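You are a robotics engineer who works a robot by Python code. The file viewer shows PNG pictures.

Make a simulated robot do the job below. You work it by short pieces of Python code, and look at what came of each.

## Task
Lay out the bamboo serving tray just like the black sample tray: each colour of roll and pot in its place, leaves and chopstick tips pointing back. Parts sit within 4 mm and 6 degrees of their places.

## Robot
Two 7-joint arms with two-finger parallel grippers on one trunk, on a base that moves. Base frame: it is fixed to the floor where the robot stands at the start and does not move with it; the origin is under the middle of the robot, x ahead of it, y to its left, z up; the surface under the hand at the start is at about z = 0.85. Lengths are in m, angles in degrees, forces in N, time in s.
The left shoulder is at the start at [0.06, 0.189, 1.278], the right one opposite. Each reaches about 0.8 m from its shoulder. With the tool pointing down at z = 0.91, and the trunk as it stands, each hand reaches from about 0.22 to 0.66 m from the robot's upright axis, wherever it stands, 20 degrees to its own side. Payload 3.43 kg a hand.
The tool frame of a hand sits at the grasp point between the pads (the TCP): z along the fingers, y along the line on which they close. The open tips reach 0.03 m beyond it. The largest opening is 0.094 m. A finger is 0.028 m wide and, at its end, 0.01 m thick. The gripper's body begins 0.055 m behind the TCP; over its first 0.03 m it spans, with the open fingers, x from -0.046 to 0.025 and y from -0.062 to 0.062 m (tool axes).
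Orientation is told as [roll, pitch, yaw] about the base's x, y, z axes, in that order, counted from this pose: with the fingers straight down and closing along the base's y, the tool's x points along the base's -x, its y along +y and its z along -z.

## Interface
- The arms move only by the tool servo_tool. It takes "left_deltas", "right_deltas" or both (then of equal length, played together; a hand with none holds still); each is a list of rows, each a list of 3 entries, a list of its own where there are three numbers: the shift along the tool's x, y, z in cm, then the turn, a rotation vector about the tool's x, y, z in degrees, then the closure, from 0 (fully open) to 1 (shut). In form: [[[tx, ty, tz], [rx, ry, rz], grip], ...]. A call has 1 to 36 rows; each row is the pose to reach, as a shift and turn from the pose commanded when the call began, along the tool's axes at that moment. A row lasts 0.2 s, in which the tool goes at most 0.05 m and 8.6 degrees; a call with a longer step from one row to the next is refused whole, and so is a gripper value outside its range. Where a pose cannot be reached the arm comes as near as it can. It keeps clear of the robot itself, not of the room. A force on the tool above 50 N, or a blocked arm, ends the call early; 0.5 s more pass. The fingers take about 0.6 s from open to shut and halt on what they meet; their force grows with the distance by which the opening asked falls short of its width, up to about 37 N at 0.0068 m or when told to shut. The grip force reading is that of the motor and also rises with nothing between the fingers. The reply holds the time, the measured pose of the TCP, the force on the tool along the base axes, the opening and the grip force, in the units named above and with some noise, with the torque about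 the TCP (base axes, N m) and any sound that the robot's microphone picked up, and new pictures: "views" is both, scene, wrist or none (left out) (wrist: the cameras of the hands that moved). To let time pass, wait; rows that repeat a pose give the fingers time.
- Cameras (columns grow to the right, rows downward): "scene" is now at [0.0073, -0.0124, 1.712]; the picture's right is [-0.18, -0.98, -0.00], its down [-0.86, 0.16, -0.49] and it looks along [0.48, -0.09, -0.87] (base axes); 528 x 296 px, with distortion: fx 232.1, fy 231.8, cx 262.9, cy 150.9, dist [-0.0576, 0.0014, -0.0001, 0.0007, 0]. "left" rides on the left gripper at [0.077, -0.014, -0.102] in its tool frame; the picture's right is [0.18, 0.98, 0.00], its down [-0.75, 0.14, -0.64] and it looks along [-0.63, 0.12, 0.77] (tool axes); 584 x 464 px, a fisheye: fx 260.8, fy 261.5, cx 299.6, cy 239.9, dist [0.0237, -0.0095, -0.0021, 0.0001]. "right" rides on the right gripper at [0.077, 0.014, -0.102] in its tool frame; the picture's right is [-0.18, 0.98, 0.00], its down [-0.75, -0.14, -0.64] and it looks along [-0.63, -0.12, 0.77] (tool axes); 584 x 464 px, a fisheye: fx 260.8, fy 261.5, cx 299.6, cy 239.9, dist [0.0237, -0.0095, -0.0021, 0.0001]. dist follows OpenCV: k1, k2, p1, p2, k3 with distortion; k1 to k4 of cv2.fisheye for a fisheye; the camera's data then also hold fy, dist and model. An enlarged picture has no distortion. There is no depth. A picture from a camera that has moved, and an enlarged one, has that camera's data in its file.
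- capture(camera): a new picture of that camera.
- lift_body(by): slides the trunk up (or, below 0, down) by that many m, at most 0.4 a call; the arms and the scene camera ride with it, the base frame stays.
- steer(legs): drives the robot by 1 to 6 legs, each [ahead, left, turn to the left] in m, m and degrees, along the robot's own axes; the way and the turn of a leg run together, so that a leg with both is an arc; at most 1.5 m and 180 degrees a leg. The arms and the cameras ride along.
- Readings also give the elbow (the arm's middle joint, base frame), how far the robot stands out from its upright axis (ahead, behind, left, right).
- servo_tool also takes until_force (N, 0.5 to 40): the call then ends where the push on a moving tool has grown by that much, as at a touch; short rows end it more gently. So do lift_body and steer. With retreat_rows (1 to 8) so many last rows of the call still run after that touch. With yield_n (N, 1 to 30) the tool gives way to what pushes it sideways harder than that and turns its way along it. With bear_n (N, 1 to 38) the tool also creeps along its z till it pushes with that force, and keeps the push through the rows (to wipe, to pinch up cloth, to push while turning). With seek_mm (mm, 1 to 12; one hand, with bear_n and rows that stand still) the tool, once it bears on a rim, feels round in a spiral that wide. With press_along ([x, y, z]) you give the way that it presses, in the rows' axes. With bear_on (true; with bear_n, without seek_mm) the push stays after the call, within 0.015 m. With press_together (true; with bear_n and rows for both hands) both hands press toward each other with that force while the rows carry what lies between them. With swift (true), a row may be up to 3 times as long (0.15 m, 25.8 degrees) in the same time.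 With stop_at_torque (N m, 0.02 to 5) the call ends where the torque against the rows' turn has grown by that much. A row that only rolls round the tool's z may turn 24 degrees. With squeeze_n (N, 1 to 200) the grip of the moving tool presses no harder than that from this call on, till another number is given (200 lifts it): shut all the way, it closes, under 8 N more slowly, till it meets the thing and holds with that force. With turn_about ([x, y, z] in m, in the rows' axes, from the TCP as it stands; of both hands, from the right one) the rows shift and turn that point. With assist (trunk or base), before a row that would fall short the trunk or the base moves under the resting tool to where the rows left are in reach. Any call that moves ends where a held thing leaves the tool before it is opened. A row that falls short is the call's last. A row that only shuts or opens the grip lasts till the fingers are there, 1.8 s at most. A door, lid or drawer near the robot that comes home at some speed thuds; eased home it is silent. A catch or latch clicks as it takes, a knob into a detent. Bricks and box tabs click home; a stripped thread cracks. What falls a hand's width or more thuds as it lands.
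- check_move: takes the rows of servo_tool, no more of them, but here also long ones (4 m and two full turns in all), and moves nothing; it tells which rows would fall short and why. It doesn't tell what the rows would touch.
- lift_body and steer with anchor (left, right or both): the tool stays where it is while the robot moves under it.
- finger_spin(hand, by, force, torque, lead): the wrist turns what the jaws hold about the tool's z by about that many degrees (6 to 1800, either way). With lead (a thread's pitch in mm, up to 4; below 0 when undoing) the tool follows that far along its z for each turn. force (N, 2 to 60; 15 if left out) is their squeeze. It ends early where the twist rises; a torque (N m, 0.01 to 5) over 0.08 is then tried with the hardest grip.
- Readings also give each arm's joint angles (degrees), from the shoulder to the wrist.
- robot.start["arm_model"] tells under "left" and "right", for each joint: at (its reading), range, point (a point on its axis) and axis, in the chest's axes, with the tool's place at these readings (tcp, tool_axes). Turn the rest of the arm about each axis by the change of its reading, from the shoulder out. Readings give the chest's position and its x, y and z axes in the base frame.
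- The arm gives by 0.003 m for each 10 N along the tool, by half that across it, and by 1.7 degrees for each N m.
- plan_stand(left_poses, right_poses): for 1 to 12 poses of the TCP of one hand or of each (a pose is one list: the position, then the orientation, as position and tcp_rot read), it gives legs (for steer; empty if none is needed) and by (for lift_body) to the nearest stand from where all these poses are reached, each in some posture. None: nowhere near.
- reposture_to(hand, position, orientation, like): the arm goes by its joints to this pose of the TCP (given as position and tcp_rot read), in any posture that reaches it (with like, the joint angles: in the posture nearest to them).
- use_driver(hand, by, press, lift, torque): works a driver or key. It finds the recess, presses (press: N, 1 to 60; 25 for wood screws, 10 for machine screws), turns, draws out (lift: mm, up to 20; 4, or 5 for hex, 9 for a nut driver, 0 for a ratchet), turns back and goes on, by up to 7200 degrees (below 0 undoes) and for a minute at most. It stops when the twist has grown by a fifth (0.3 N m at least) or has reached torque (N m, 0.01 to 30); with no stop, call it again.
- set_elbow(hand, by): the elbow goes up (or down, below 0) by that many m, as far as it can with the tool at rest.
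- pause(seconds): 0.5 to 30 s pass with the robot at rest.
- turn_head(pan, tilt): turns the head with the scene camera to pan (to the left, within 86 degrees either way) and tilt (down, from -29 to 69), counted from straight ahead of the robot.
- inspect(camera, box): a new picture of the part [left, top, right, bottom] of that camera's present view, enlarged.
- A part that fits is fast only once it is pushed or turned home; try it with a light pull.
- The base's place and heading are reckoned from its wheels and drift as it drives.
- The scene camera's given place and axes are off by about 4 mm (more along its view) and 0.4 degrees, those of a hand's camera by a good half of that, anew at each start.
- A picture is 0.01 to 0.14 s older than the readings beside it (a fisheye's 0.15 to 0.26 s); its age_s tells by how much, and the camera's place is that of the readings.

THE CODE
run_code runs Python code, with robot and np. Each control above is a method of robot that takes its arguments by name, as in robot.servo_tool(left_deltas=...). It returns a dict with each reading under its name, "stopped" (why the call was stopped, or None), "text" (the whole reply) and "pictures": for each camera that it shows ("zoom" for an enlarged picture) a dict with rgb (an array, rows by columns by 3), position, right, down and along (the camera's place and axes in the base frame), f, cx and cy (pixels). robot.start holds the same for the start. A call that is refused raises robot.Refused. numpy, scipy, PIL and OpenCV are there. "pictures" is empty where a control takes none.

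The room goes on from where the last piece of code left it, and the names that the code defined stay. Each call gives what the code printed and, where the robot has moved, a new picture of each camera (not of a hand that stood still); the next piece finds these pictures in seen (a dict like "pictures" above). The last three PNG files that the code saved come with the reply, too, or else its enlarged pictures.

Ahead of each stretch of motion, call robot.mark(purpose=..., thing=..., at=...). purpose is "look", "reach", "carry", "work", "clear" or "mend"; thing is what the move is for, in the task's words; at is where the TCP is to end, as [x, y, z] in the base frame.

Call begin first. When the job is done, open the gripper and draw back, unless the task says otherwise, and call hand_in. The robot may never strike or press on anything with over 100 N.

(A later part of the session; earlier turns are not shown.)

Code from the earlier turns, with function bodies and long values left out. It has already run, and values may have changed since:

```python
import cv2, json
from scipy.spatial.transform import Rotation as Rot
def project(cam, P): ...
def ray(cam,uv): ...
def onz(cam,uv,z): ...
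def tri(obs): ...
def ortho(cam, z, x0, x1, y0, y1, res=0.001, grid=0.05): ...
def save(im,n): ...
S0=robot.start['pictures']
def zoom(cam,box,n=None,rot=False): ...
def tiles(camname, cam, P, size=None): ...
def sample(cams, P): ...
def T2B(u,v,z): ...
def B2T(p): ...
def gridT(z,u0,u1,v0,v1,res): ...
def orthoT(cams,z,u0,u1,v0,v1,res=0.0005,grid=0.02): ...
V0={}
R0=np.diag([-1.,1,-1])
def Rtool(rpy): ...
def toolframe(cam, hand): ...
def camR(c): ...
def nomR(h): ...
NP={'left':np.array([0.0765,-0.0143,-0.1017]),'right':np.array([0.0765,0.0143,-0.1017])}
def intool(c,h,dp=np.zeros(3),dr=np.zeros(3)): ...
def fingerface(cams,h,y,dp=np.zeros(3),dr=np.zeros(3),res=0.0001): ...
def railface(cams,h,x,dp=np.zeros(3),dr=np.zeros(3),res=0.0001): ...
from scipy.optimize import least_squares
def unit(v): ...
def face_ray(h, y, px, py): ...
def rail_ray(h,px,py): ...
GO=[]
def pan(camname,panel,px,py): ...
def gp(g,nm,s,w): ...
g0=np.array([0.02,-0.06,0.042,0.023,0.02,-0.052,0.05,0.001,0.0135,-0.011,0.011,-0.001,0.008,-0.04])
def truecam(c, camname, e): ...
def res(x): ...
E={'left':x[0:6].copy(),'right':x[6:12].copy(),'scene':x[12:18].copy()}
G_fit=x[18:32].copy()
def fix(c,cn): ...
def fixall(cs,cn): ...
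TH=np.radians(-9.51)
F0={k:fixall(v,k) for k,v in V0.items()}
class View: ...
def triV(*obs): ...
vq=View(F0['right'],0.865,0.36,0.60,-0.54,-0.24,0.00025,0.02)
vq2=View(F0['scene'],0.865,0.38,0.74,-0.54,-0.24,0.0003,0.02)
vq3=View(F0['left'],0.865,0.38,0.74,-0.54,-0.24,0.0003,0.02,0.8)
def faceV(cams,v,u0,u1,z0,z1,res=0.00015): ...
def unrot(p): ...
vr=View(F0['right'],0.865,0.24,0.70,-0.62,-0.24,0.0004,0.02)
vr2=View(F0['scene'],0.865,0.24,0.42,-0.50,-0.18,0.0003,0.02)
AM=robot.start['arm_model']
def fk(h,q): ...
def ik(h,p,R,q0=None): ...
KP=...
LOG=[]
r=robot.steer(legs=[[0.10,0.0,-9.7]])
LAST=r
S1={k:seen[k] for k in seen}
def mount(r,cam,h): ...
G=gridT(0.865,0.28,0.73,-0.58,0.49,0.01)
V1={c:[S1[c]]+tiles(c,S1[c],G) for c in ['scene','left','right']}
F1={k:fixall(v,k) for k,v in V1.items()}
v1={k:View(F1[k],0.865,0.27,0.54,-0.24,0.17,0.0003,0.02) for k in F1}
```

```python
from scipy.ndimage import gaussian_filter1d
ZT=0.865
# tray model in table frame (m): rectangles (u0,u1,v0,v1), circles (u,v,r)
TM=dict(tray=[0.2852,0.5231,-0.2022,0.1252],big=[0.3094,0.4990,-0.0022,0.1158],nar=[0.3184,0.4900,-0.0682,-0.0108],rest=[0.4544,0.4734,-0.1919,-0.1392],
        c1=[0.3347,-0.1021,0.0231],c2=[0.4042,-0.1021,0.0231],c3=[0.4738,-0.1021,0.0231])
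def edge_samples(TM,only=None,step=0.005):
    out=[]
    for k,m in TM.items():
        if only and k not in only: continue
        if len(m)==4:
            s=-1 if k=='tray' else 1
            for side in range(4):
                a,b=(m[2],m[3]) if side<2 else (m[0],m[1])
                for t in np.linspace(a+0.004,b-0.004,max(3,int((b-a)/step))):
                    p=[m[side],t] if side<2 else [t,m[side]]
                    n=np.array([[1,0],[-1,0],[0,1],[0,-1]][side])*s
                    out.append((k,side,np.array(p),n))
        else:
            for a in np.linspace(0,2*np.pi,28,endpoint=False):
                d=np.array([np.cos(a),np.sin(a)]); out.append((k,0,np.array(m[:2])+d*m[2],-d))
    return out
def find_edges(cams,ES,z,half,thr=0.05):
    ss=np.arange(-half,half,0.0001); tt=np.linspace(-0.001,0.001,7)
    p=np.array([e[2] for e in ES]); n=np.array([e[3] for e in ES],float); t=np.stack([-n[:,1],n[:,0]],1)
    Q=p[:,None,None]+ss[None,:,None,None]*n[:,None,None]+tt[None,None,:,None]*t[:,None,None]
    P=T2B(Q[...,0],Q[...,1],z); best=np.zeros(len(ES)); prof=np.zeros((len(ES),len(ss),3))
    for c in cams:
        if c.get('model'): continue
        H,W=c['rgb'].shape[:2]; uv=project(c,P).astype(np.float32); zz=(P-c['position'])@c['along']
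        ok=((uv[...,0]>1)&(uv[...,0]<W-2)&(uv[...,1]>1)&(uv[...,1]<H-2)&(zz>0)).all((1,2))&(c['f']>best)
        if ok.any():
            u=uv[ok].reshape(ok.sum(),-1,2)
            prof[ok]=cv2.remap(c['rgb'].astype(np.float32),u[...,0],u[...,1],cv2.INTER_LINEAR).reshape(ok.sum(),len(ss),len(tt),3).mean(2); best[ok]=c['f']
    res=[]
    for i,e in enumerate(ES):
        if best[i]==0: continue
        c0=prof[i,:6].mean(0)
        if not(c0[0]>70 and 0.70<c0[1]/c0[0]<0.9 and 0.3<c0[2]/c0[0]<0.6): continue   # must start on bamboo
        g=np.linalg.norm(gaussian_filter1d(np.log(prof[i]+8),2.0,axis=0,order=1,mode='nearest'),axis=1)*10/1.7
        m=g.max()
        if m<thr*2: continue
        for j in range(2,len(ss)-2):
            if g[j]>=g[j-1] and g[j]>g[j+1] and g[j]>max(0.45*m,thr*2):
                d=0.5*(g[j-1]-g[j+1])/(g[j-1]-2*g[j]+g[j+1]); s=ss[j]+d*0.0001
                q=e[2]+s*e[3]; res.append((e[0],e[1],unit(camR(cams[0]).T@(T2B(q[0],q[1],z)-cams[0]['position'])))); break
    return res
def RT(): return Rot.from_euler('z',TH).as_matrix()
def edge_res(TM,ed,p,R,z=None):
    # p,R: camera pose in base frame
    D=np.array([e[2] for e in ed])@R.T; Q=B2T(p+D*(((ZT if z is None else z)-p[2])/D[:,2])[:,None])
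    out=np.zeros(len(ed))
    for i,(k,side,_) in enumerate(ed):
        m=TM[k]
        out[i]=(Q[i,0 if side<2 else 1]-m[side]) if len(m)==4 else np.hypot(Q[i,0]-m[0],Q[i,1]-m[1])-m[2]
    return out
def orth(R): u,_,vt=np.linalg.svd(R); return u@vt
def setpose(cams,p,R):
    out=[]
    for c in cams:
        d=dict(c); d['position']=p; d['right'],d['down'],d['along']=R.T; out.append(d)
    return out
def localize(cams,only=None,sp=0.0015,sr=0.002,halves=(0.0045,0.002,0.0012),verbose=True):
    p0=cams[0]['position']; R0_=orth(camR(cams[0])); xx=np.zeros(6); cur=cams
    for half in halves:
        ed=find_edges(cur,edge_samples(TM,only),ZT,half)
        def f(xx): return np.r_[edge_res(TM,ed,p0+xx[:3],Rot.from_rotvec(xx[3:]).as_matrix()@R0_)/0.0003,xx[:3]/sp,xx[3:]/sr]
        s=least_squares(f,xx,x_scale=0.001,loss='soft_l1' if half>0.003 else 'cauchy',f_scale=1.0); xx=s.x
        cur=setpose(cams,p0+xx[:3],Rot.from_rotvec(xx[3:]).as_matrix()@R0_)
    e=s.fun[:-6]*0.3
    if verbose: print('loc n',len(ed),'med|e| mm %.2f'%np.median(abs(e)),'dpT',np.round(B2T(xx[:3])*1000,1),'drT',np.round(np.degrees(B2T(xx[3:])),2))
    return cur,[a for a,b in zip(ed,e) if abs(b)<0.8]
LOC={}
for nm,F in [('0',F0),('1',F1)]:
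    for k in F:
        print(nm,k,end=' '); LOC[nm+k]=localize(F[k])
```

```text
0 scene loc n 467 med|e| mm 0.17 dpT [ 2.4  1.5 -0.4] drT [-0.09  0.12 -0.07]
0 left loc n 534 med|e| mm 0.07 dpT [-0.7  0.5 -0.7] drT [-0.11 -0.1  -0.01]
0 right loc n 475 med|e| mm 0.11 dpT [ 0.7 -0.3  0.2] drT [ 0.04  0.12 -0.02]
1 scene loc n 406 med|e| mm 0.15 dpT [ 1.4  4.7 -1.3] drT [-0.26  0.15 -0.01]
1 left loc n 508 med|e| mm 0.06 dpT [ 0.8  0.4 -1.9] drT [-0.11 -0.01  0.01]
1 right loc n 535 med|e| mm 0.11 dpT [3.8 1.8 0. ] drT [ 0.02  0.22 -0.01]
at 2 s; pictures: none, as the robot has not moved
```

```python
VIEWS=[dict(name=k,cn=k[1:],cam={a:b for a,b in (S0 if k[0]=='0' else S1)[k[1:]].items() if a!='rgb'},ed=LOC[k][1],stand=int(k[0])) for k in LOC]
def packTM(TM): return np.concatenate([TM[k] for k in TM])
def unpackTM(v):
    o={};i=0
    for k in TM: n=len(TM[k]); o[k]=list(v[i:i+n]); i+=n
    return o
def edge_res_fast(TMv,V,p,R,z,th):
    D=V['D']@R.T; Q=p+D*((z-p[2])/D[:,2])[:,None]
    u=Q[:,0]*np.cos(th)+Q[:,1]*np.sin(th); v=-Q[:,0]*np.sin(th)+Q[:,1]*np.cos(th)
    i=V['i']; k=V['k']; i2=np.minimum(i+2,len(TMv)-1); i1=np.minimum(i+1,len(TMv)-1)
    return np.where(k==0,u-TMv[i],np.where(k==1,v-TMv[i],np.hypot(u-TMv[i],v-TMv[i1])-TMv[i2]))
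def prep(V):
    off={};i=0
    for k in TM: off[k]=i; i+=len(TM[k])
    V['D']=np.array([e[2] for e in V['ed']])
    V['i']=np.array([off[k]+(s if len(TM[k])==4 else 0) for k,s,_ in V['ed']])
    V['k']=np.array([(0 if s<2 else 1) if len(TM[k])==4 else 2 for k,s,_ in V['ed']])
def grip_res(E,g):
    out=[]
    for h,nm,s,d,w in GO:
        p=NP[h]+nomR(h)@E[h][:3]; R=nomR(h)@Rot.from_rotvec(E[h][3:]).as_matrix()
        out+=list((unit(R.T@(np.array(gp(g,nm,s,w))-p))-d)/(0.003 if nm=='r2b' else 0.001))
    return out
def BA(verbose=True,SP=0.0008,SR=0.0012):
    for V in VIEWS: prep(V)
    nT=len(packTM(TM)); nV=len(VIEWS)
    def parts(x):
        Ex={'left':x[0:6],'right':x[6:12],'scene':x[12:18]}
        return Ex,x[18:32],x[32],x[33],x[34:37],x[37:37+nT],x[37+nT:].reshape(-1,6)
    def poses(x):
        Ex,g,z,th,od,TMv,N=parts(x); out=[]
        for V,n in zip(VIEWS,N):
            p,R=truecam(V['cam'],V['cn'],Ex[V['cn']]); p=p+n[:3]; R=Rot.from_rotvec(n[3:]).as_matrix()@R
            if V['stand']==0:
                Rz=Rot.from_rotvec([0,0,od[2]]).as_matrix(); p=Rz@p+np.r_[od[:2],0]; R=Rz@R
            out.append((p,R))
        return out
    def f(x):
        Ex,g,z,th,od,TMv,N=parts(x); out=[np.array(grip_res(Ex,g))]
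        for V,(p,R) in zip(VIEWS,poses(x)):
            out.append(edge_res_fast(TMv,V,p,R,z,th)/(0.0008 if V['cn']=='scene' else 0.0004))
        for h in ['left','right']: out+=[Ex[h][:3]/0.002,Ex[h][3:]/0.003]
        out+=[Ex['scene'][:3]/0.004,Ex['scene'][3:]/0.005,(g-g0)/0.02,[(g[7]-0.001)/0.002],od/np.array([0.003,0.003,0.005]),(N[:,:3]/SP).ravel(),(N[:,3:]/SR).ravel()]
        return np.concatenate(out)
    x0=np.r_[E['left'],E['right'],E['scene'],G_fit,ZT,TH,0,0,0,packTM(TM),np.zeros(6*nV)]
    s=least_squares(f,x0,x_scale=0.001); sd=np.sqrt(np.diag(np.linalg.inv(s.jac.T@s.jac)))
    Ex,g,z,th,od,TMv,N=parts(s.x)
    if verbose:
        print('rms',np.sqrt(np.mean(s.fun**2)))
        for k,i in [('left',0),('right',6),('scene',12)]: print(k,Ex[k][:3]*1000,np.degrees(Ex[k][3:]),'sd',sd[i:i+3]*1000,np.degrees(sd[i+3:i+6]))
        print('g',g*1000,'\nz',z,sd[32],'th',np.degrees(th),'odo',od)
        for k,m in unpackTM(TMv).items(): m=np.array(m)*1000; print(k,np.round(m,1),np.round([m[1]-m[0],m[3]-m[2]],1) if len(m)==4 else '')
        for V,n in zip(VIEWS,N): print(V['name'],np.round(n[:3]*1000,1),np.round(np.degrees(n[3:]),2))
    return Ex,g,z,th,od,unpackTM(TMv),poses(s.x)
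ba=BA()
```

```text
rms 0.2402690296648975
left [-0.8687  0.0011 -2.5689] [-0.2795 -0.0398 -0.1171] sd [0.1235 0.2532 1.3486] [0.0479 0.0449 0.0353]
right [ 2.7779 -2.0066  2.3072] [ 0.2899  0.0277 -0.1162] sd [0.1355 0.2362 1.305 ] [0.0467 0.0474 0.0357]
scene [-4.1318  1.0214  2.5871] [-0.2585  0.099  -0.0737] sd [1.4696 1.3569 1.9069] [0.0868 0.0943 0.0689]
g [ 24.0401 -63.914   39.3008  21.59    23.4443 -55.2342  46.9627   0.6793  13.8031 -12.331    9.5809  -2.0695   3.5279 -42.4325] 
z 0.864489145151323 0.0019843726610826937 th -9.499918302397173 odo [-0.0019 -0.0003 -0.0005]
tray [ 283.   522.1 -203.9  125. ] [239.2 328.9]
big [307.2 497.8  -3.2 115.6] [190.6 118.8]
nar [316.2 488.9 -69.5 -11.4] [172.7  58. ]
rest [ 452.8  471.9 -193.5 -140.6] [19.1 52.9]
c1 [ 332.7 -103.2   23.4] 
c2 [ 402.5 -103.2   23.4] 
c3 [ 472.3 -103.2   23.4] 
0scene [ 0.7  0.  -0.1] [ 0.01 -0.04 -0.02]
0left [-0.7  0.8  0.2] [-0.02 -0.05  0.03]
0right [-0.1 -0.9  0.5] [ 0.02 -0.02 -0.03]
1scene [-0.6  0.2 -0.1] [-0.    0.06  0.02]
1left [-0.6 -0.3 -0.9] [0.   0.02 0.  ]
1right [1.3 0.1 0.3] [-0.    0.05 -0.05]
at 2 s; pictures: none, as the robot has not moved
```

```python
def adopt(ba):
    global E,G_fit,ZT,TH,TM
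    E={k:v.copy() for k,v in ba[0].items()}; G_fit=ba[1].copy(); ZT=float(ba[2]); TH=float(ba[3]); TM=ba[5]
adopt(ba)
C={V['name']:setpose((V0 if V['stand']==0 else V1)[V['cn']],*pr) for V,pr in zip(VIEWS,ba[6])}
va=View(C['1left'],0.869,0.52,0.74,-0.07,0.19,0.0002,0.02); save(va.im,'a.png')
vb=View(C['1left'],0.865,0.28,0.73,0.17,0.50,0.00035,0.02); save(vb.im,'b.png')
vc=View(C['0scene'],0.865,0.28,0.73,0.17,0.50,0.00035,0.02); save(vc.im,'c.png')
```

```text
at 2 s; pictures: a.png, b.png, c.png
```

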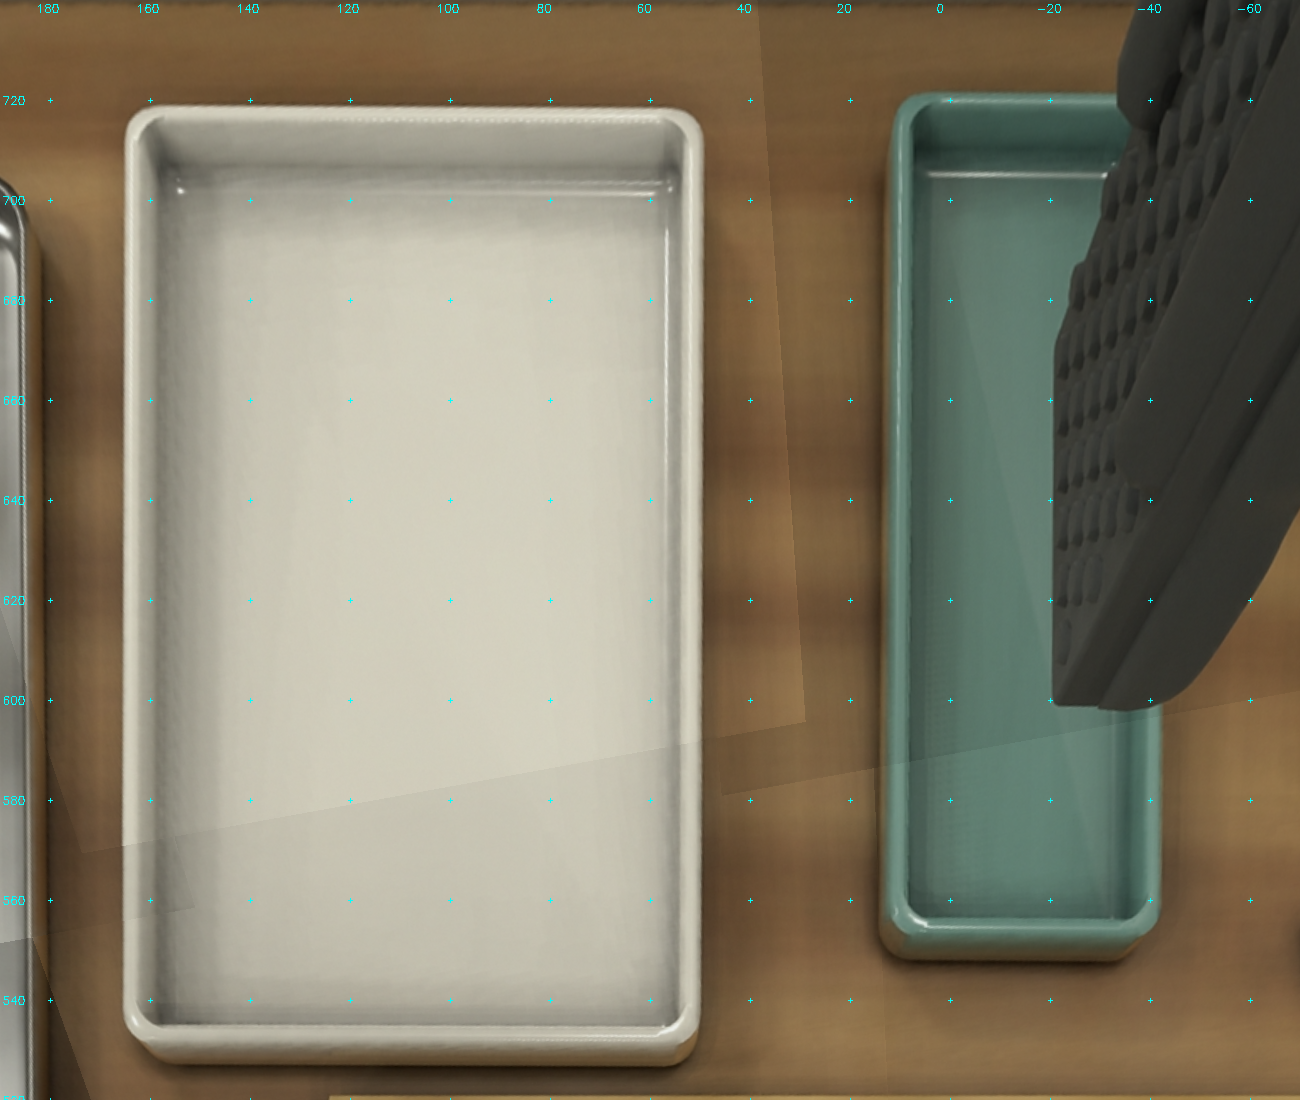

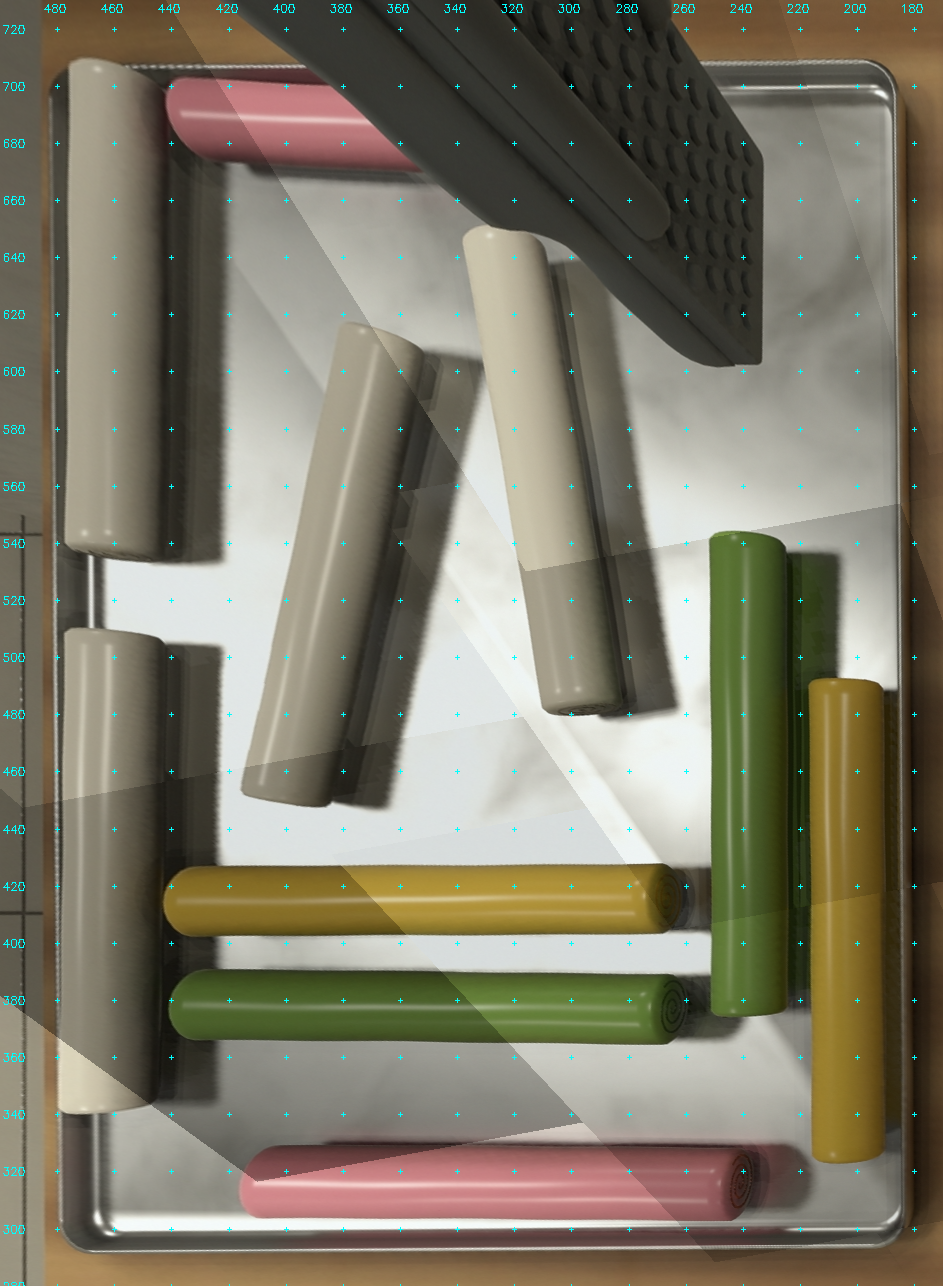

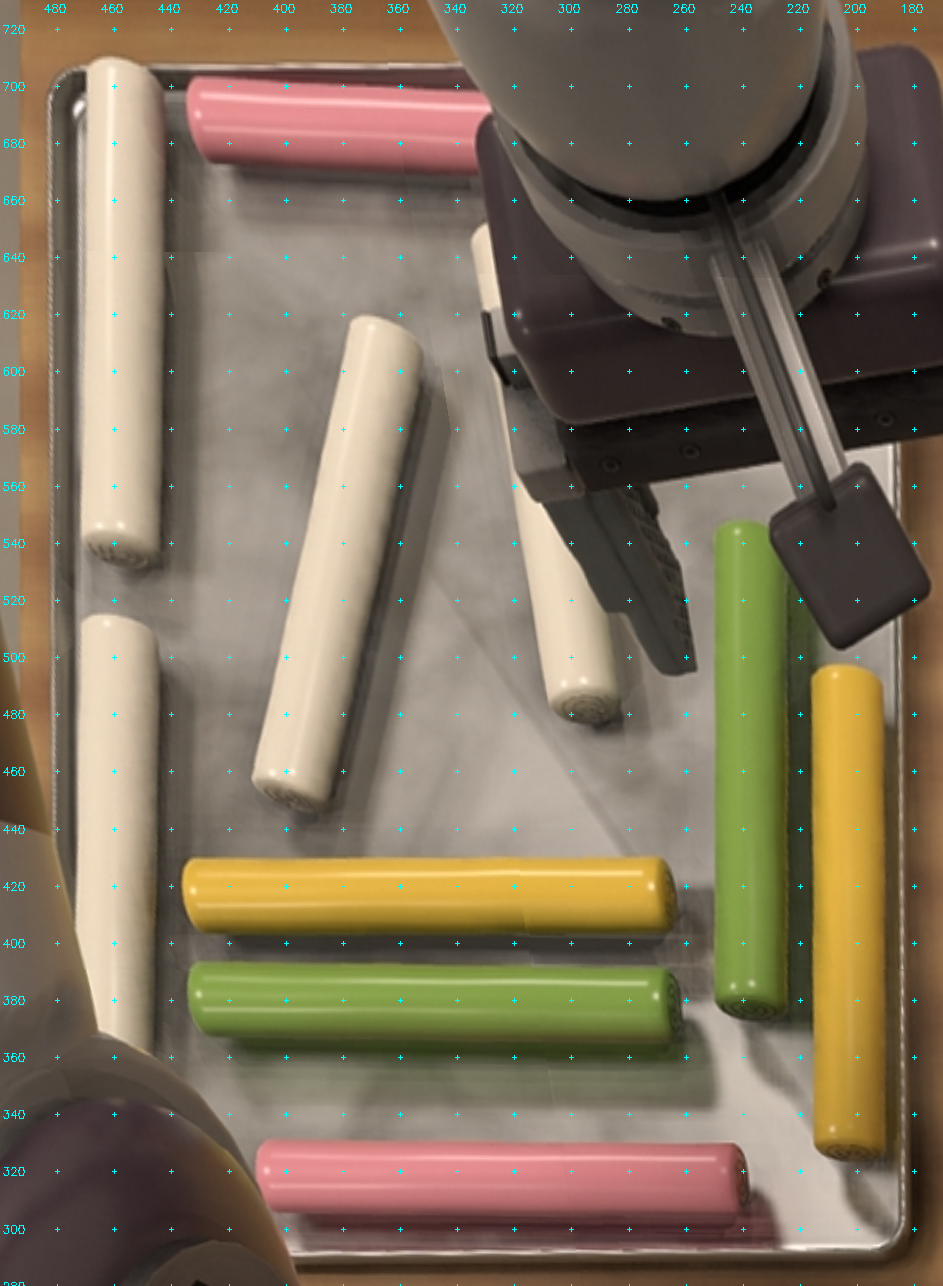

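```python
from scipy.spatial.transform import Slerp
def RTl(yaw=0,tilt=0,pitch=0):
    # tool axes in the table frame; tilt: about the tool's own level x line (+: wrist leans to the right/-v at yaw 0)
    return (Rot.from_euler('z',yaw,degrees=True)*Rot.from_euler('x',tilt,degrees=True)*Rot.from_euler('y',pitch,degrees=True)).as_matrix()@R0
def ypr(R): return np.round(Rot.from_matrix(R@R0).as_euler('ZXY',degrees=True),2)
def tcp_from_cam(c,h):
    Rm=nomR(h)@Rot.from_rotvec(E[h][3:]).as_matrix(); pm=NP[h]+nomR(h)@E[h][:3]
    Rt=orth(camR(c))@Rm.T; return B2T(c['position']-Rt@pm), RT().T@Rt
def cam_from_tcp(cams,h,p,R):
    Rm=nomR(h)@Rot.from_rotvec(E[h][3:]).as_matrix(); pm=NP[h]+nomR(h)@E[h][:3]
    return setpose(cams,RT()@(p+R@pm),RT()@R@Rm)
def tcp_read(r,h): return B2T(np.array(r[h+'_position'])), RT().T@Rtool(r[h+'_tcp_rot'])
CMD={h:tcp_from_cam(C['1'+h][0],h) for h in ['left','right']}
GRIP={'left':0.0,'right':0.0}
for h in CMD: print(h,CMD[h][0]*1000,ypr(CMD[h][1]),tcp_read(LAST,h)[0]*1000,ypr(tcp_read(LAST,h)[1]))
def wid(w): return float(np.clip(1-w/0.094,0,1))
def curve(pts,rad=0.04):
    pts=[np.array(p,float) for p in pts]; out=[pts[0]]
    for i in range(1,len(pts)-1):
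        a,b,c=pts[i-1:i+2]; la=np.linalg.norm(b-a); lc=np.linalg.norm(c-b)
        ra=min(rad,la*(0.5 if i>1 else 0.7)); rc=min(rad,lc*(0.5 if i<len(pts)-2 else 0.7))
        p=b+(a-b)/max(la,1e-9)*ra; q=b+(c-b)/max(lc,1e-9)*rc
        for t in np.linspace(0,1,20): out.append((1-t)**2*p+2*t*(1-t)*b+t*t*q)
    out.append(pts[-1]); out=np.array(out); s=np.r_[0,np.cumsum(np.linalg.norm(np.diff(out,axis=0),axis=1))]
    return out,s
def ease(t,a=0.3,b=0.35):
    tt=np.linspace(0,1,400); v=np.minimum(1,np.minimum(tt/a+0.08,(1-tt)/b+0.03)); s=np.r_[0,np.cumsum((v[1:]+v[:-1])/2)]
    return np.interp(t,tt,s/s[-1])
def plan(h,pts,R=None,grip=None,v=0.2,rw=(0,1),gw=(0,1),n=None,rad=0.04,start=None):
    p0,Ra,g0_=start or (*CMD[h],GRIP[h]); R=Ra if R is None else R; grip=g0_ if grip is None else grip
    cv,s=curve([p0]+list(pts),rad); L=s[-1]; rv=Rot.from_matrix(Ra.T@R).as_rotvec(); ang=np.degrees(np.linalg.norm(rv))
    for m in ([n] if n else range(2,60)):
        f=ease(np.arange(m+1)/m); P=np.stack([np.interp(f*L,s,cv[:,k]) for k in range(3)],1)
        t0_,t1_=[np.interp(a,ease(np.linspace(0,1,200)),np.linspace(0,1,200)) for a in rw]
        fr=ease(np.clip((np.arange(m+1)/m-t0_)/(t1_-t0_),0,1),0.12,0.12); fg=np.clip((f-gw[0])/(gw[1]-gw[0]),0,1)
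        if np.diff(f).max()*L<=min(v*0.2,0.048) and np.diff(fr).max()*ang<=8.3: break
    return [(P[i],Ra@Rot.from_rotvec(rv*fr[i]).as_matrix(),g0_+(grip-g0_)*fg[i]) for i in range(1,m+1)]
def rows(h,pl):
    p0,Ra=CMD[h]
    return [[(Ra.T@(p-p0)*100).tolist(),np.degrees(Rot.from_matrix(Ra.T@R).as_rotvec()).tolist(),float(np.clip(g,0,1))] for p,R,g in pl]
def pad(pls):
    n=max(len(p) for p in pls.values()); return {h:p+[p[-1]]*(n-len(p)) for h,p in pls.items()}
def check(**pls):
    pls=pad(pls); print(len(list(pls.values())[0]),'rows:',robot.check_move(**{h+'_deltas':rows(h,p) for h,p in pls.items()})['text'])
def go(left=None,right=None,**kw):
    global LAST
    pls=pad({h:p for h,p in (('left',left),('right',right)) if p})
    r=robot.servo_tool(**{h+'_deltas':rows(h,p) for h,p in pls.items()},**kw); LAST=r; LOG.append({k:v for k,v in r.items() if k!='pictures'})
    for h,p in pls.items():
        GRIP[h]=p[-1][2]; pr,Rr=tcp_read(r,h)
        if r['stopped']: CMD[h]=(pr,p[-1][1]); 
        else: CMD[h]=(p[-1][0].copy(),p[-1][1].copy())
        print('t %.1f'%r['t'],h,'at',np.round(pr*1000,1),'err',np.round((pr-p[-1][0])*1000,1),'ypr',ypr(Rr),'F',r[h+'_ft_force'],'w',r[h+'_gripper_width'],'gf',r[h+'_finger_force'],'chest z',r['chest position'][2])
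    if r['stopped']: print('STOPPED',r['stopped'])
    extra=[l for l in r['text'].split('\n') if not any(l.startswith(k) for k in ('t:','left_','right_','trunk travel','robot x','stands out','chest ','head pan'))]
    if extra: print(extra)
    return r
def mark(purpose,thing,p): robot.mark(purpose=purpose,thing=thing,at=[round(float(a),4) for a in T2B(p[0],p[1],p[2])])
pr_=plan('right',[(0.6375,-0.0152,0.97),(0.6375,-0.0152,0.915)],RTl(-0.25),wid(0.070),rad=0.08)
pl_=plan('left',[(0.6255,0.1634,0.99),(0.6255,0.1634,0.915)],RTl(-0.1),wid(0.013),n=len(pr_)-2,rad=0.08)
check(left=pl_,right=pr_)
```

```text
left [ 507.4723   80.4951 1118.914 ] [-0.38  0.09  0.08] [ 507.3973   80.9542 1119.5   ] [-0.4  0.   0.2]
right [ 399.8616 -175.0031 1108.9383] [-0.42 -0.04  0.13] [ 398.4054 -176.5662 1108.6   ] [-0.4  0.1 -0. ]
13 rows: every row is in reach
at 2 s; pictures: scene
```

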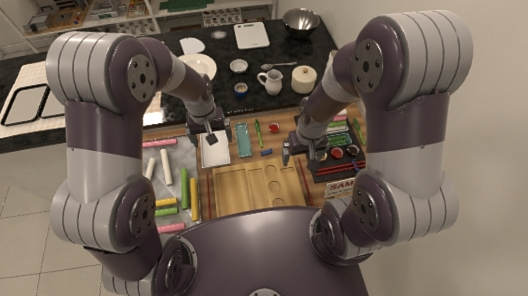

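```python
mark('reach','teal leaf dish (right hand) and white roll plate (left hand)',(0.6375,-0.0152,0.8885))
r=go(left=pl_,right=pr_)
```

```text
t 5.8 left at [627.  162.8 915.6] err [ 1.5 -0.6  0.6] ypr [ 0.1 -0.3  0. ] F [0.4, 0.2, 0.3] w 0.0135 gf 0.0 chest z 1.278
t 5.8 right at [636.3 -16.2 916.8] err [-1.2 -1.   1.8] ypr [-0.3  0.2  0. ] F [0.0, 1.1, 0.3] w 0.071 gf 0.0 chest z 1.278
["left joints allow a turn about the tool's z of: [170.0, -160.0]", "right joints allow a turn about the tool's z of: [150.0, -190.0]"]
at 6 s; pictures: scene, right, left
```

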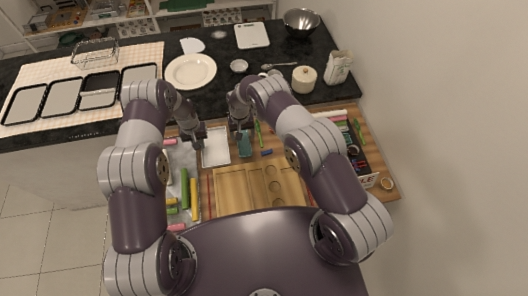

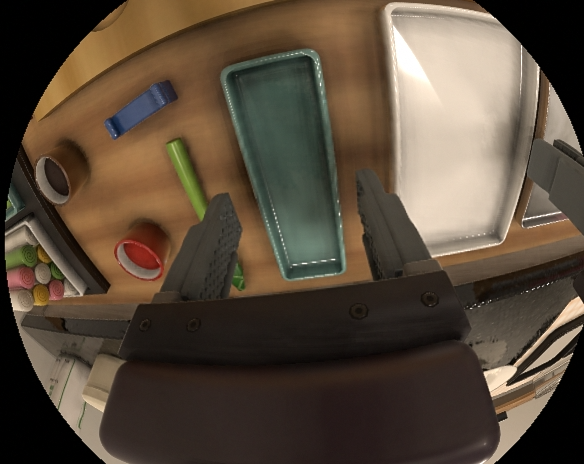

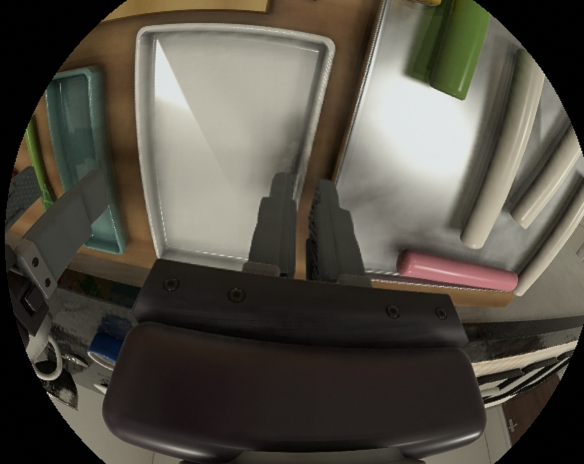

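```python
def snap(h,z,u0,u1,v0,v1,size=130,extra=None):
    base=robot.capture(camera=h)['pictures'][h]
    P=gridT(z,u0,u1,v0,v1,0.004).reshape(-1,3)
    if extra is not None: P=np.concatenate([P,extra])
    return [base]+tiles(h,fix(base,h),P,size)
def atcmd(cams,h): return cam_from_tcp(cams,h,*CMD[h])
def overlay(vw,segs,col=(255,0,0)):
    # draws 3D table-frame polylines as this view's camera would see them
    for s in segs:
        s=np.array(s,float); d=s-vw.o; q=vw.o+d*((vw.z-vw.o[2])/d[:,2])[:,None]
        px=np.stack([(vw.v1-q[:,1])/vw.res,(vw.u1-q[:,0])/vw.res],1)
        cv2.polylines(vw.im,[np.round(px*16).astype(np.int32)],False,col,1,cv2.LINE_AA,4)
    return vw
def tips(h,w,p=None,R=None,dz=0):
    if p is None: p,R=CMD[h]
    return [[p+R@np.array([x,s*y,0.03])+[0,0,dz] for x,y in [(-.014,w/2),(.014,w/2),(.014,w/2+.01),(-.014,w/2+.01),(-.014,w/2)]] for s in (-1,1)]
R2=snap('right',0.8675,0.53,0.73,-0.23,0.06); L2=snap('left',0.8675,0.51,0.73,0.04,0.34)
for h,cs in (('right',R2),('left',L2)):
    p,R=tcp_from_cam(fix(cs[0],h),h); print(h,len(cs),(p-CMD[h][0])*1000,ypr(R))
wr=View(atcmd(R2,'right'),0.8675,0.53,0.73,-0.23,0.06,0.00022,0.02); save(wr.im,'a.png')
wl=View(atcmd(L2,'left'),0.8675,0.51,0.73,0.03,0.34,0.00022,0.02); save(wl.im,'b.png')
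def ff(cams,h,y): return fingerface(cams,h,y)
save(np.hstack([ff(R2,'right',-0.0355),ff(R2,'right',0.0355),ff(L2,'left',0.00675)]),'c.png')
```

```text
right 13 [-1.1614 -0.366   1.9141] [-0.44  0.12  0.04]
left 13 [ 0.42   -0.5013  1.3302] [ 0.14 -0.18  0.02]
at 6 s; pictures: a.png, b.png, c.png
```

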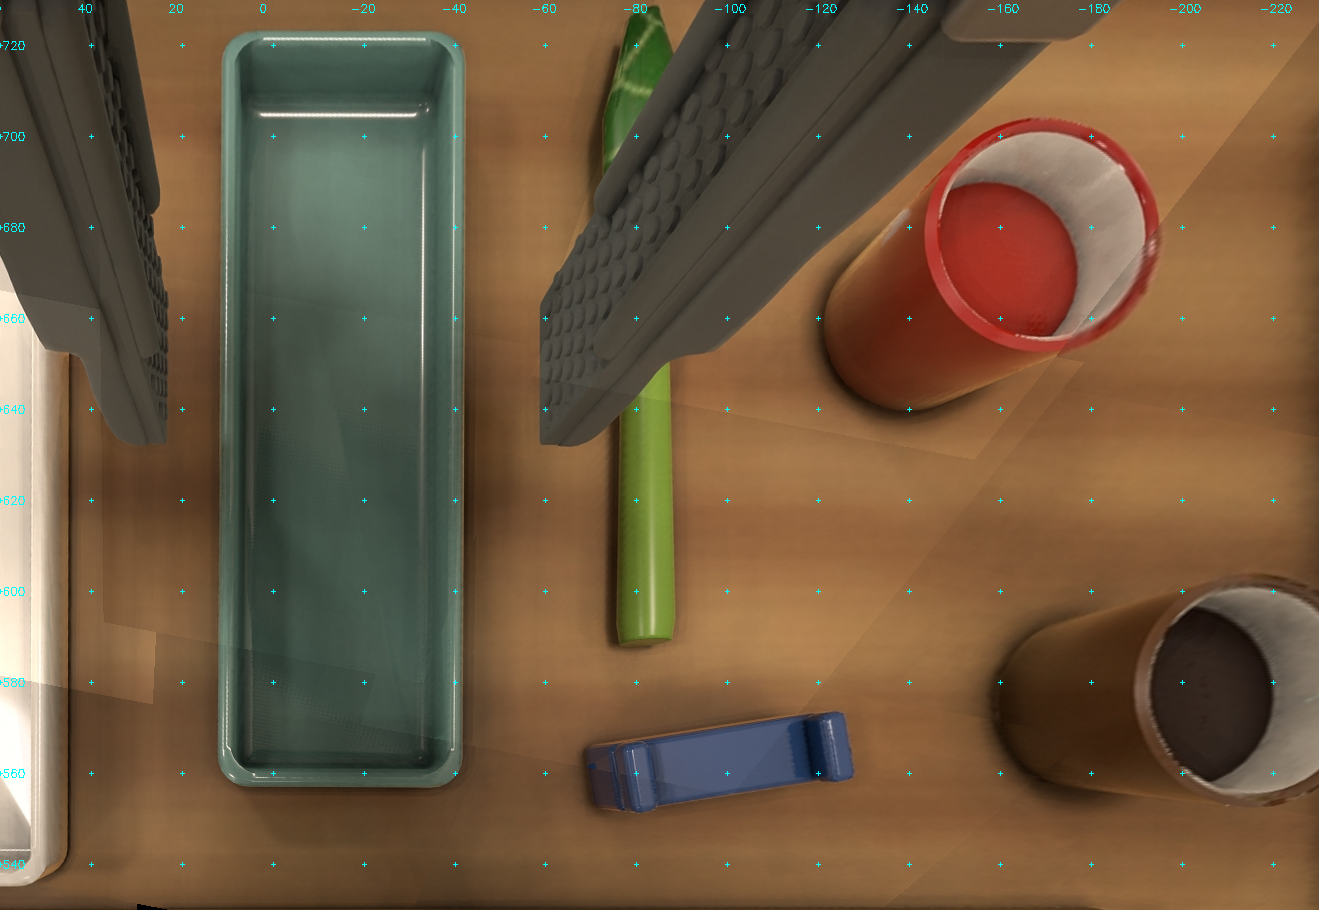

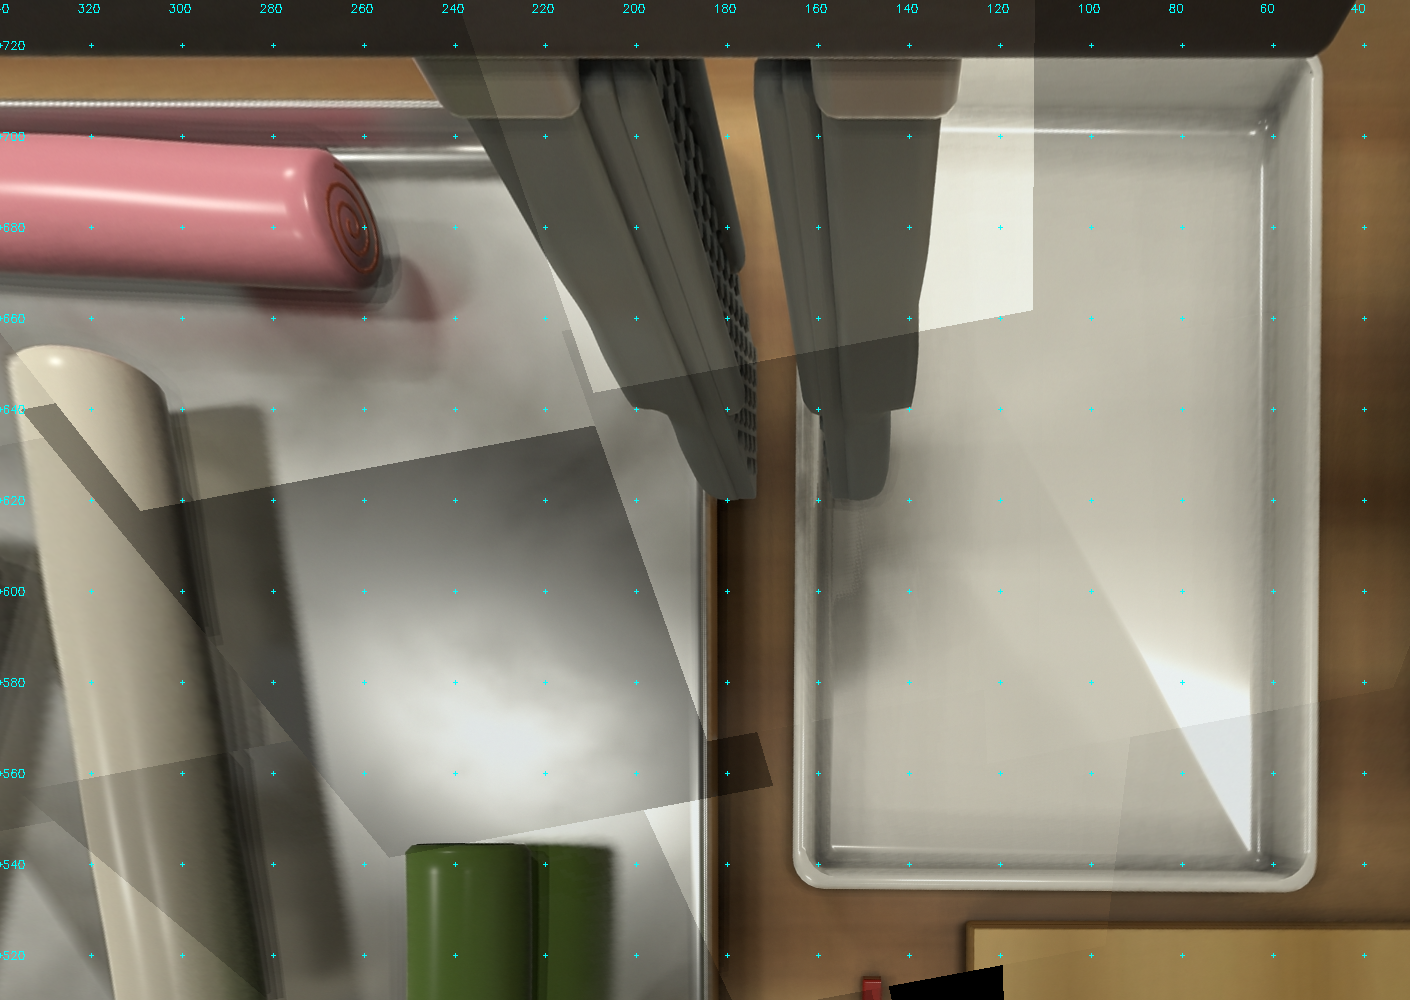

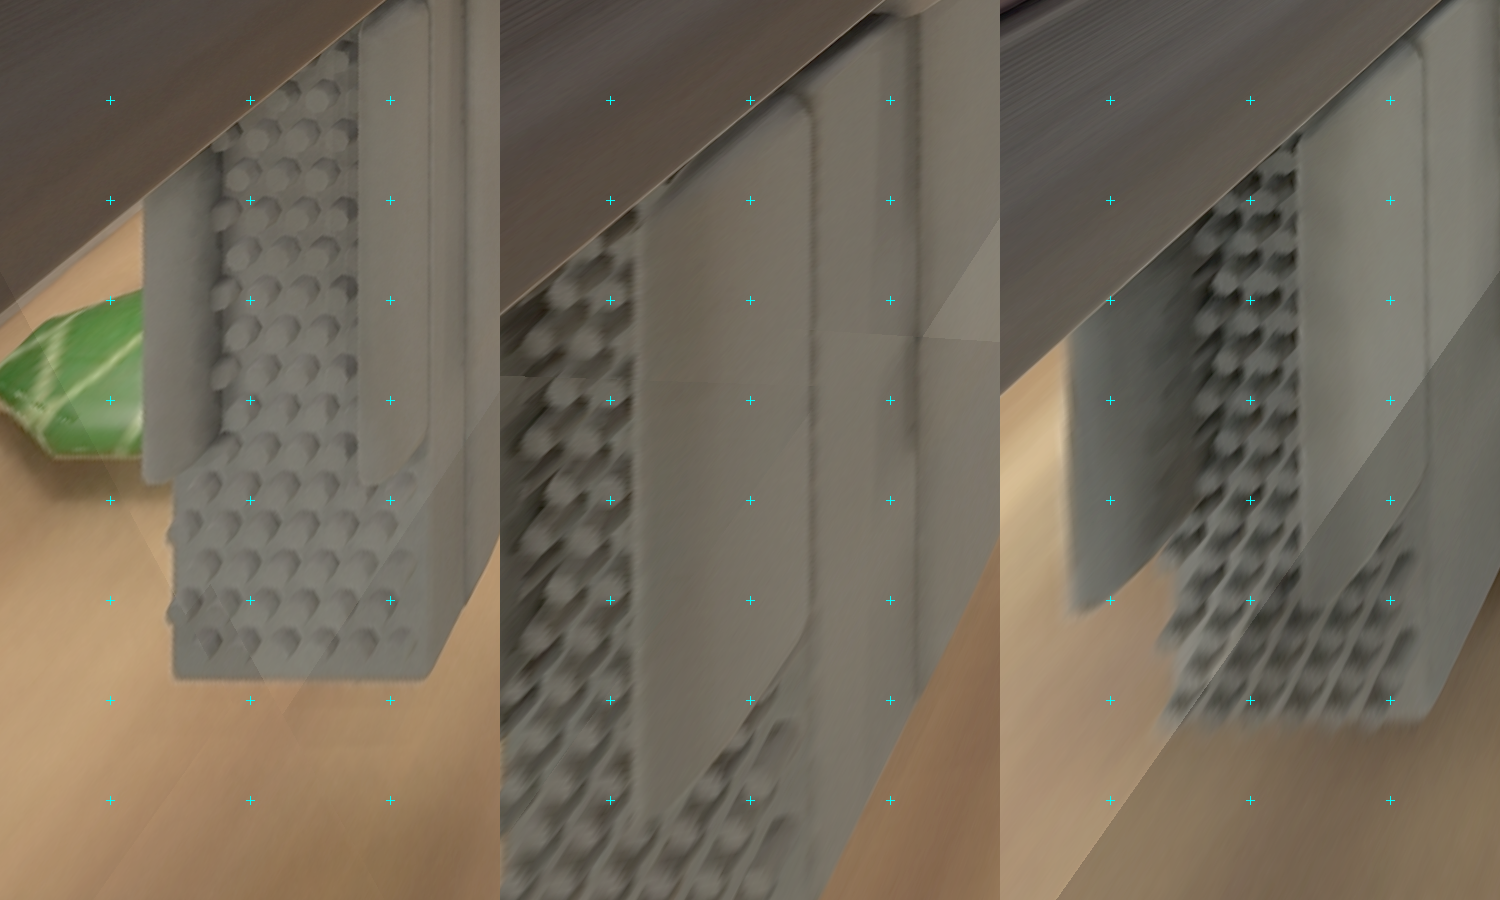

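```python
for (h,s,y,w),d in {('right',-1,0.0355,0.0353):dict(tm=(173,680),tp=(430,680),r1=(143,484),r2=(360,485),r2b=(360,25)),
                  ('right',1,0.0355,0.0353):dict(r2=(136,828),r2b=(136,215)),
                  ('left',1,0.00675,0.0067):dict(tm=(171,718),tp=(428,718),r1=(70,612),r2=(303,605),r2b=(298,150))}.items():
    for nm,p in d.items(): GO.append((h,nm,s,face_ray(h,y*s,*p),w))
ba=BA()
print(np.round(np.array(grip_res(ba[0],ba[1])).reshape(-1,3)[-12:],1))
```

```text
rms 0.27708579759705915
left [-0.9152 -0.0052 -2.502 ] [-0.236  -0.0153 -0.1162] sd [0.1114 0.1486 0.4674] [0.0466 0.043  0.0348]
right [ 2.7927 -2.0936  2.4566] [ 0.2504  0.0457 -0.1124] sd [0.1182 0.1441 0.4655] [0.0455 0.0453 0.0339]
scene [-4.0212  1.0568  2.861 ] [-0.2582  0.0889 -0.0837] sd [1.4663 1.3561 1.8372] [0.0868 0.0941 0.0683]
g [ 23.9378 -63.7504  39.3501  21.6172  23.3436 -55.0619  47.0198   0.6677  13.81   -12.3121   9.6584  -2.068    3.5642 -42.3095] 
z 0.8645038595854199 0.0012606171679040818 th -9.485835728107178 odo [-0.0019 -0.0003 -0.0005]
tray [ 283.   522.1 -203.9  124.9] [239.1 328.8]
big [307.2 497.8  -3.3 115.4] [190.6 118.7]
nar [316.2 488.8 -69.5 -11.5] [172.6  58. ]
rest [ 452.8  471.9 -193.6 -140.6] [19.1 52.9]
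c1 [ 332.8 -103.3   23.4] 
c2 [ 402.5 -103.3   23.4] 
c3 [ 472.3 -103.3   23.4] 
0scene [ 0.7  0.  -0.1] [ 0.01 -0.04 -0.02]
0left [-0.7  0.8  0.2] [-0.03 -0.08  0.03]
0right [-0.1 -0.9  0.5] [ 0.01  0.01 -0.02]
1scene [-0.6  0.2 -0.1] [-0.    0.06  0.02]
1left [-0.6 -0.3 -1. ] [-0.01 -0.   -0.  ]
1right [1.3 0.1 0.3] [-0.    0.08 -0.04]
[[ 0.7  0.9  0.2]
 [ 1.  -0.1  0.3]
 [ 0.9  0.6  0.2]
 [ 1.4  1.   0.5]
 [ 0.9 -2.1  0.9]
 [ 0.1  2.3  0.3]
 [-0.4 -1.   0.3]
 [ 0.5 -1.9 -0.2]
 [ 0.5 -0.4 -0.1]
 [ 0.5 -1.2  0. ]
 [ 0.2 -2.4 -0.3]
 [ 0.7  4.4 -0.7]]
at 6 s; pictures: none, as the robot has not moved
```

```python
adopt(ba)
C={V['name']:setpose((V0 if V['stand']==0 else V1)[V['cn']],*pr) for V,pr in zip(VIEWS,ba[6])}
def hold(h,g,n=1,after=None):
    p,R=(after[-1][0],after[-1][1]) if after else CMD[h]
    return [(p.copy(),R.copy(),g)]*n
def shift(h,d): CMD[h]=(CMD[h][0]+np.array(d)/1000.,CMD[h][1])
shift('right',(-1.8,-0.2,1.7))
pl=plan('right',[(0.6375,-0.0152,0.8885)],RTl(-0.25),wid(0.064),v=0.06)
pl+=hold('right',1.0,1,pl)
r=go(right=pl,squeeze_n=20,views='none')
assert not r['stopped'] and 0.048<r['right_gripper_width']<0.058
mark('carry','teal leaf dish',(0.4025,-0.0405,0.8965))
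pl=plan('right',[(0.6375,-0.0152,0.935),(0.4025,-0.0405,0.935),(0.4025,-0.0405,0.911)],RTl(0),v=0.16,rad=0.03)
r=go(right=pl)
```

```text
t 7.8 right at [639.9 -14.6 888.9] err [2.4 0.6 0.4] ypr [-0.31  0.   -0.1 ] F [-0.1, 1.3, 0.9] w 0.0547 gf 18.5 chest z 1.278
["right joints allow a turn about the tool's z of: [150.0, -190.0]"]
t 10.9 right at [402.6 -40.7 909.1] err [ 0.1 -0.2 -1.9] ypr [-0.01  0.    0.  ] F [-0.1, 0.5, -1.4] w 0.0546 gf 17.9 chest z 1.28
["right joints allow a turn about the tool's z of: [300.0, -360.0]"]
at 11 s; pictures: scene, right
```

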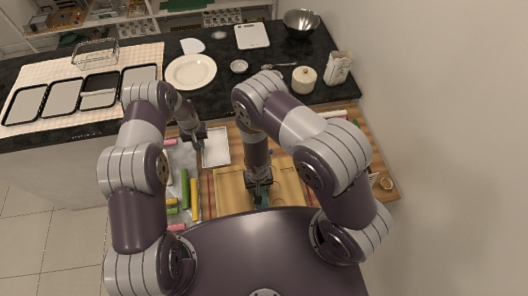

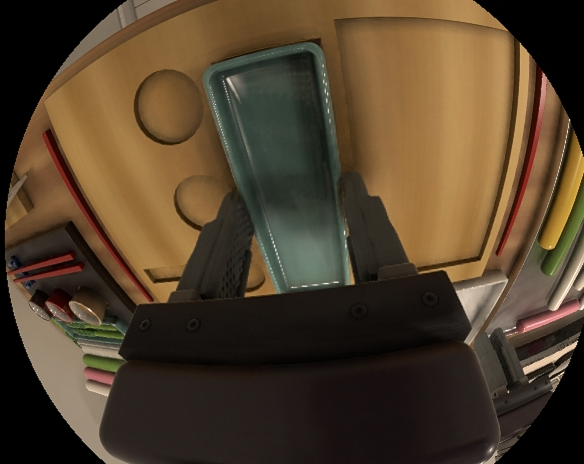

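```python
def loc(h,cs,only=None,name=None,keep=True):
    cur,ed=localize(fixall(cs,h),only,sp=0.002,sr=0.002)
    p,R=tcp_from_cam(cur[0],h); print(h,'true tcp',np.round(p*1000,1),ypr(R),'true-cmd',np.round((p-CMD[h][0])*1000,1))
    if keep: VIEWS.append(dict(name=name or 'v%d'%len(VIEWS),cn=h,cam={a:b for a,b in cs[0].items() if a!='rgb'},ed=ed,stand=1))
    return cur,p,R
def rect(m,z): return [(m[0],m[2],z),(m[1],m[2],z),(m[1],m[3],z),(m[0],m[3],z),(m[0],m[2],z)]
def circ(u,v,r,z): return [(u+r*np.cos(a),v+r*np.sin(a),z) for a in np.linspace(0,2*np.pi,60)]
R3=snap('right',ZT,0.28,0.53,-0.21,0.13)
cur,p,R=loc('right',R3)
zr=p[2]-0.021
w=View(cur,zr,0.30,0.50,-0.11,0.03,0.00018,0.01); overlay(w,[rect(TM['nar'],zr)]); overlay(w,[rect(TM['nar'],ZT)],(255,255,0)); save(w.im,'a.png')
```

```text
loc n 340 med|e| mm 0.04 dpT [-3.3  0.   0.2] drT [ 0.01 -0.03 -0.03]
right true tcp [401.2 -40.5 911.1] [ 0.14 -0.07 -0.12] true-cmd [-1.3  0.   0.1]
at 11 s; pictures: a.png
```

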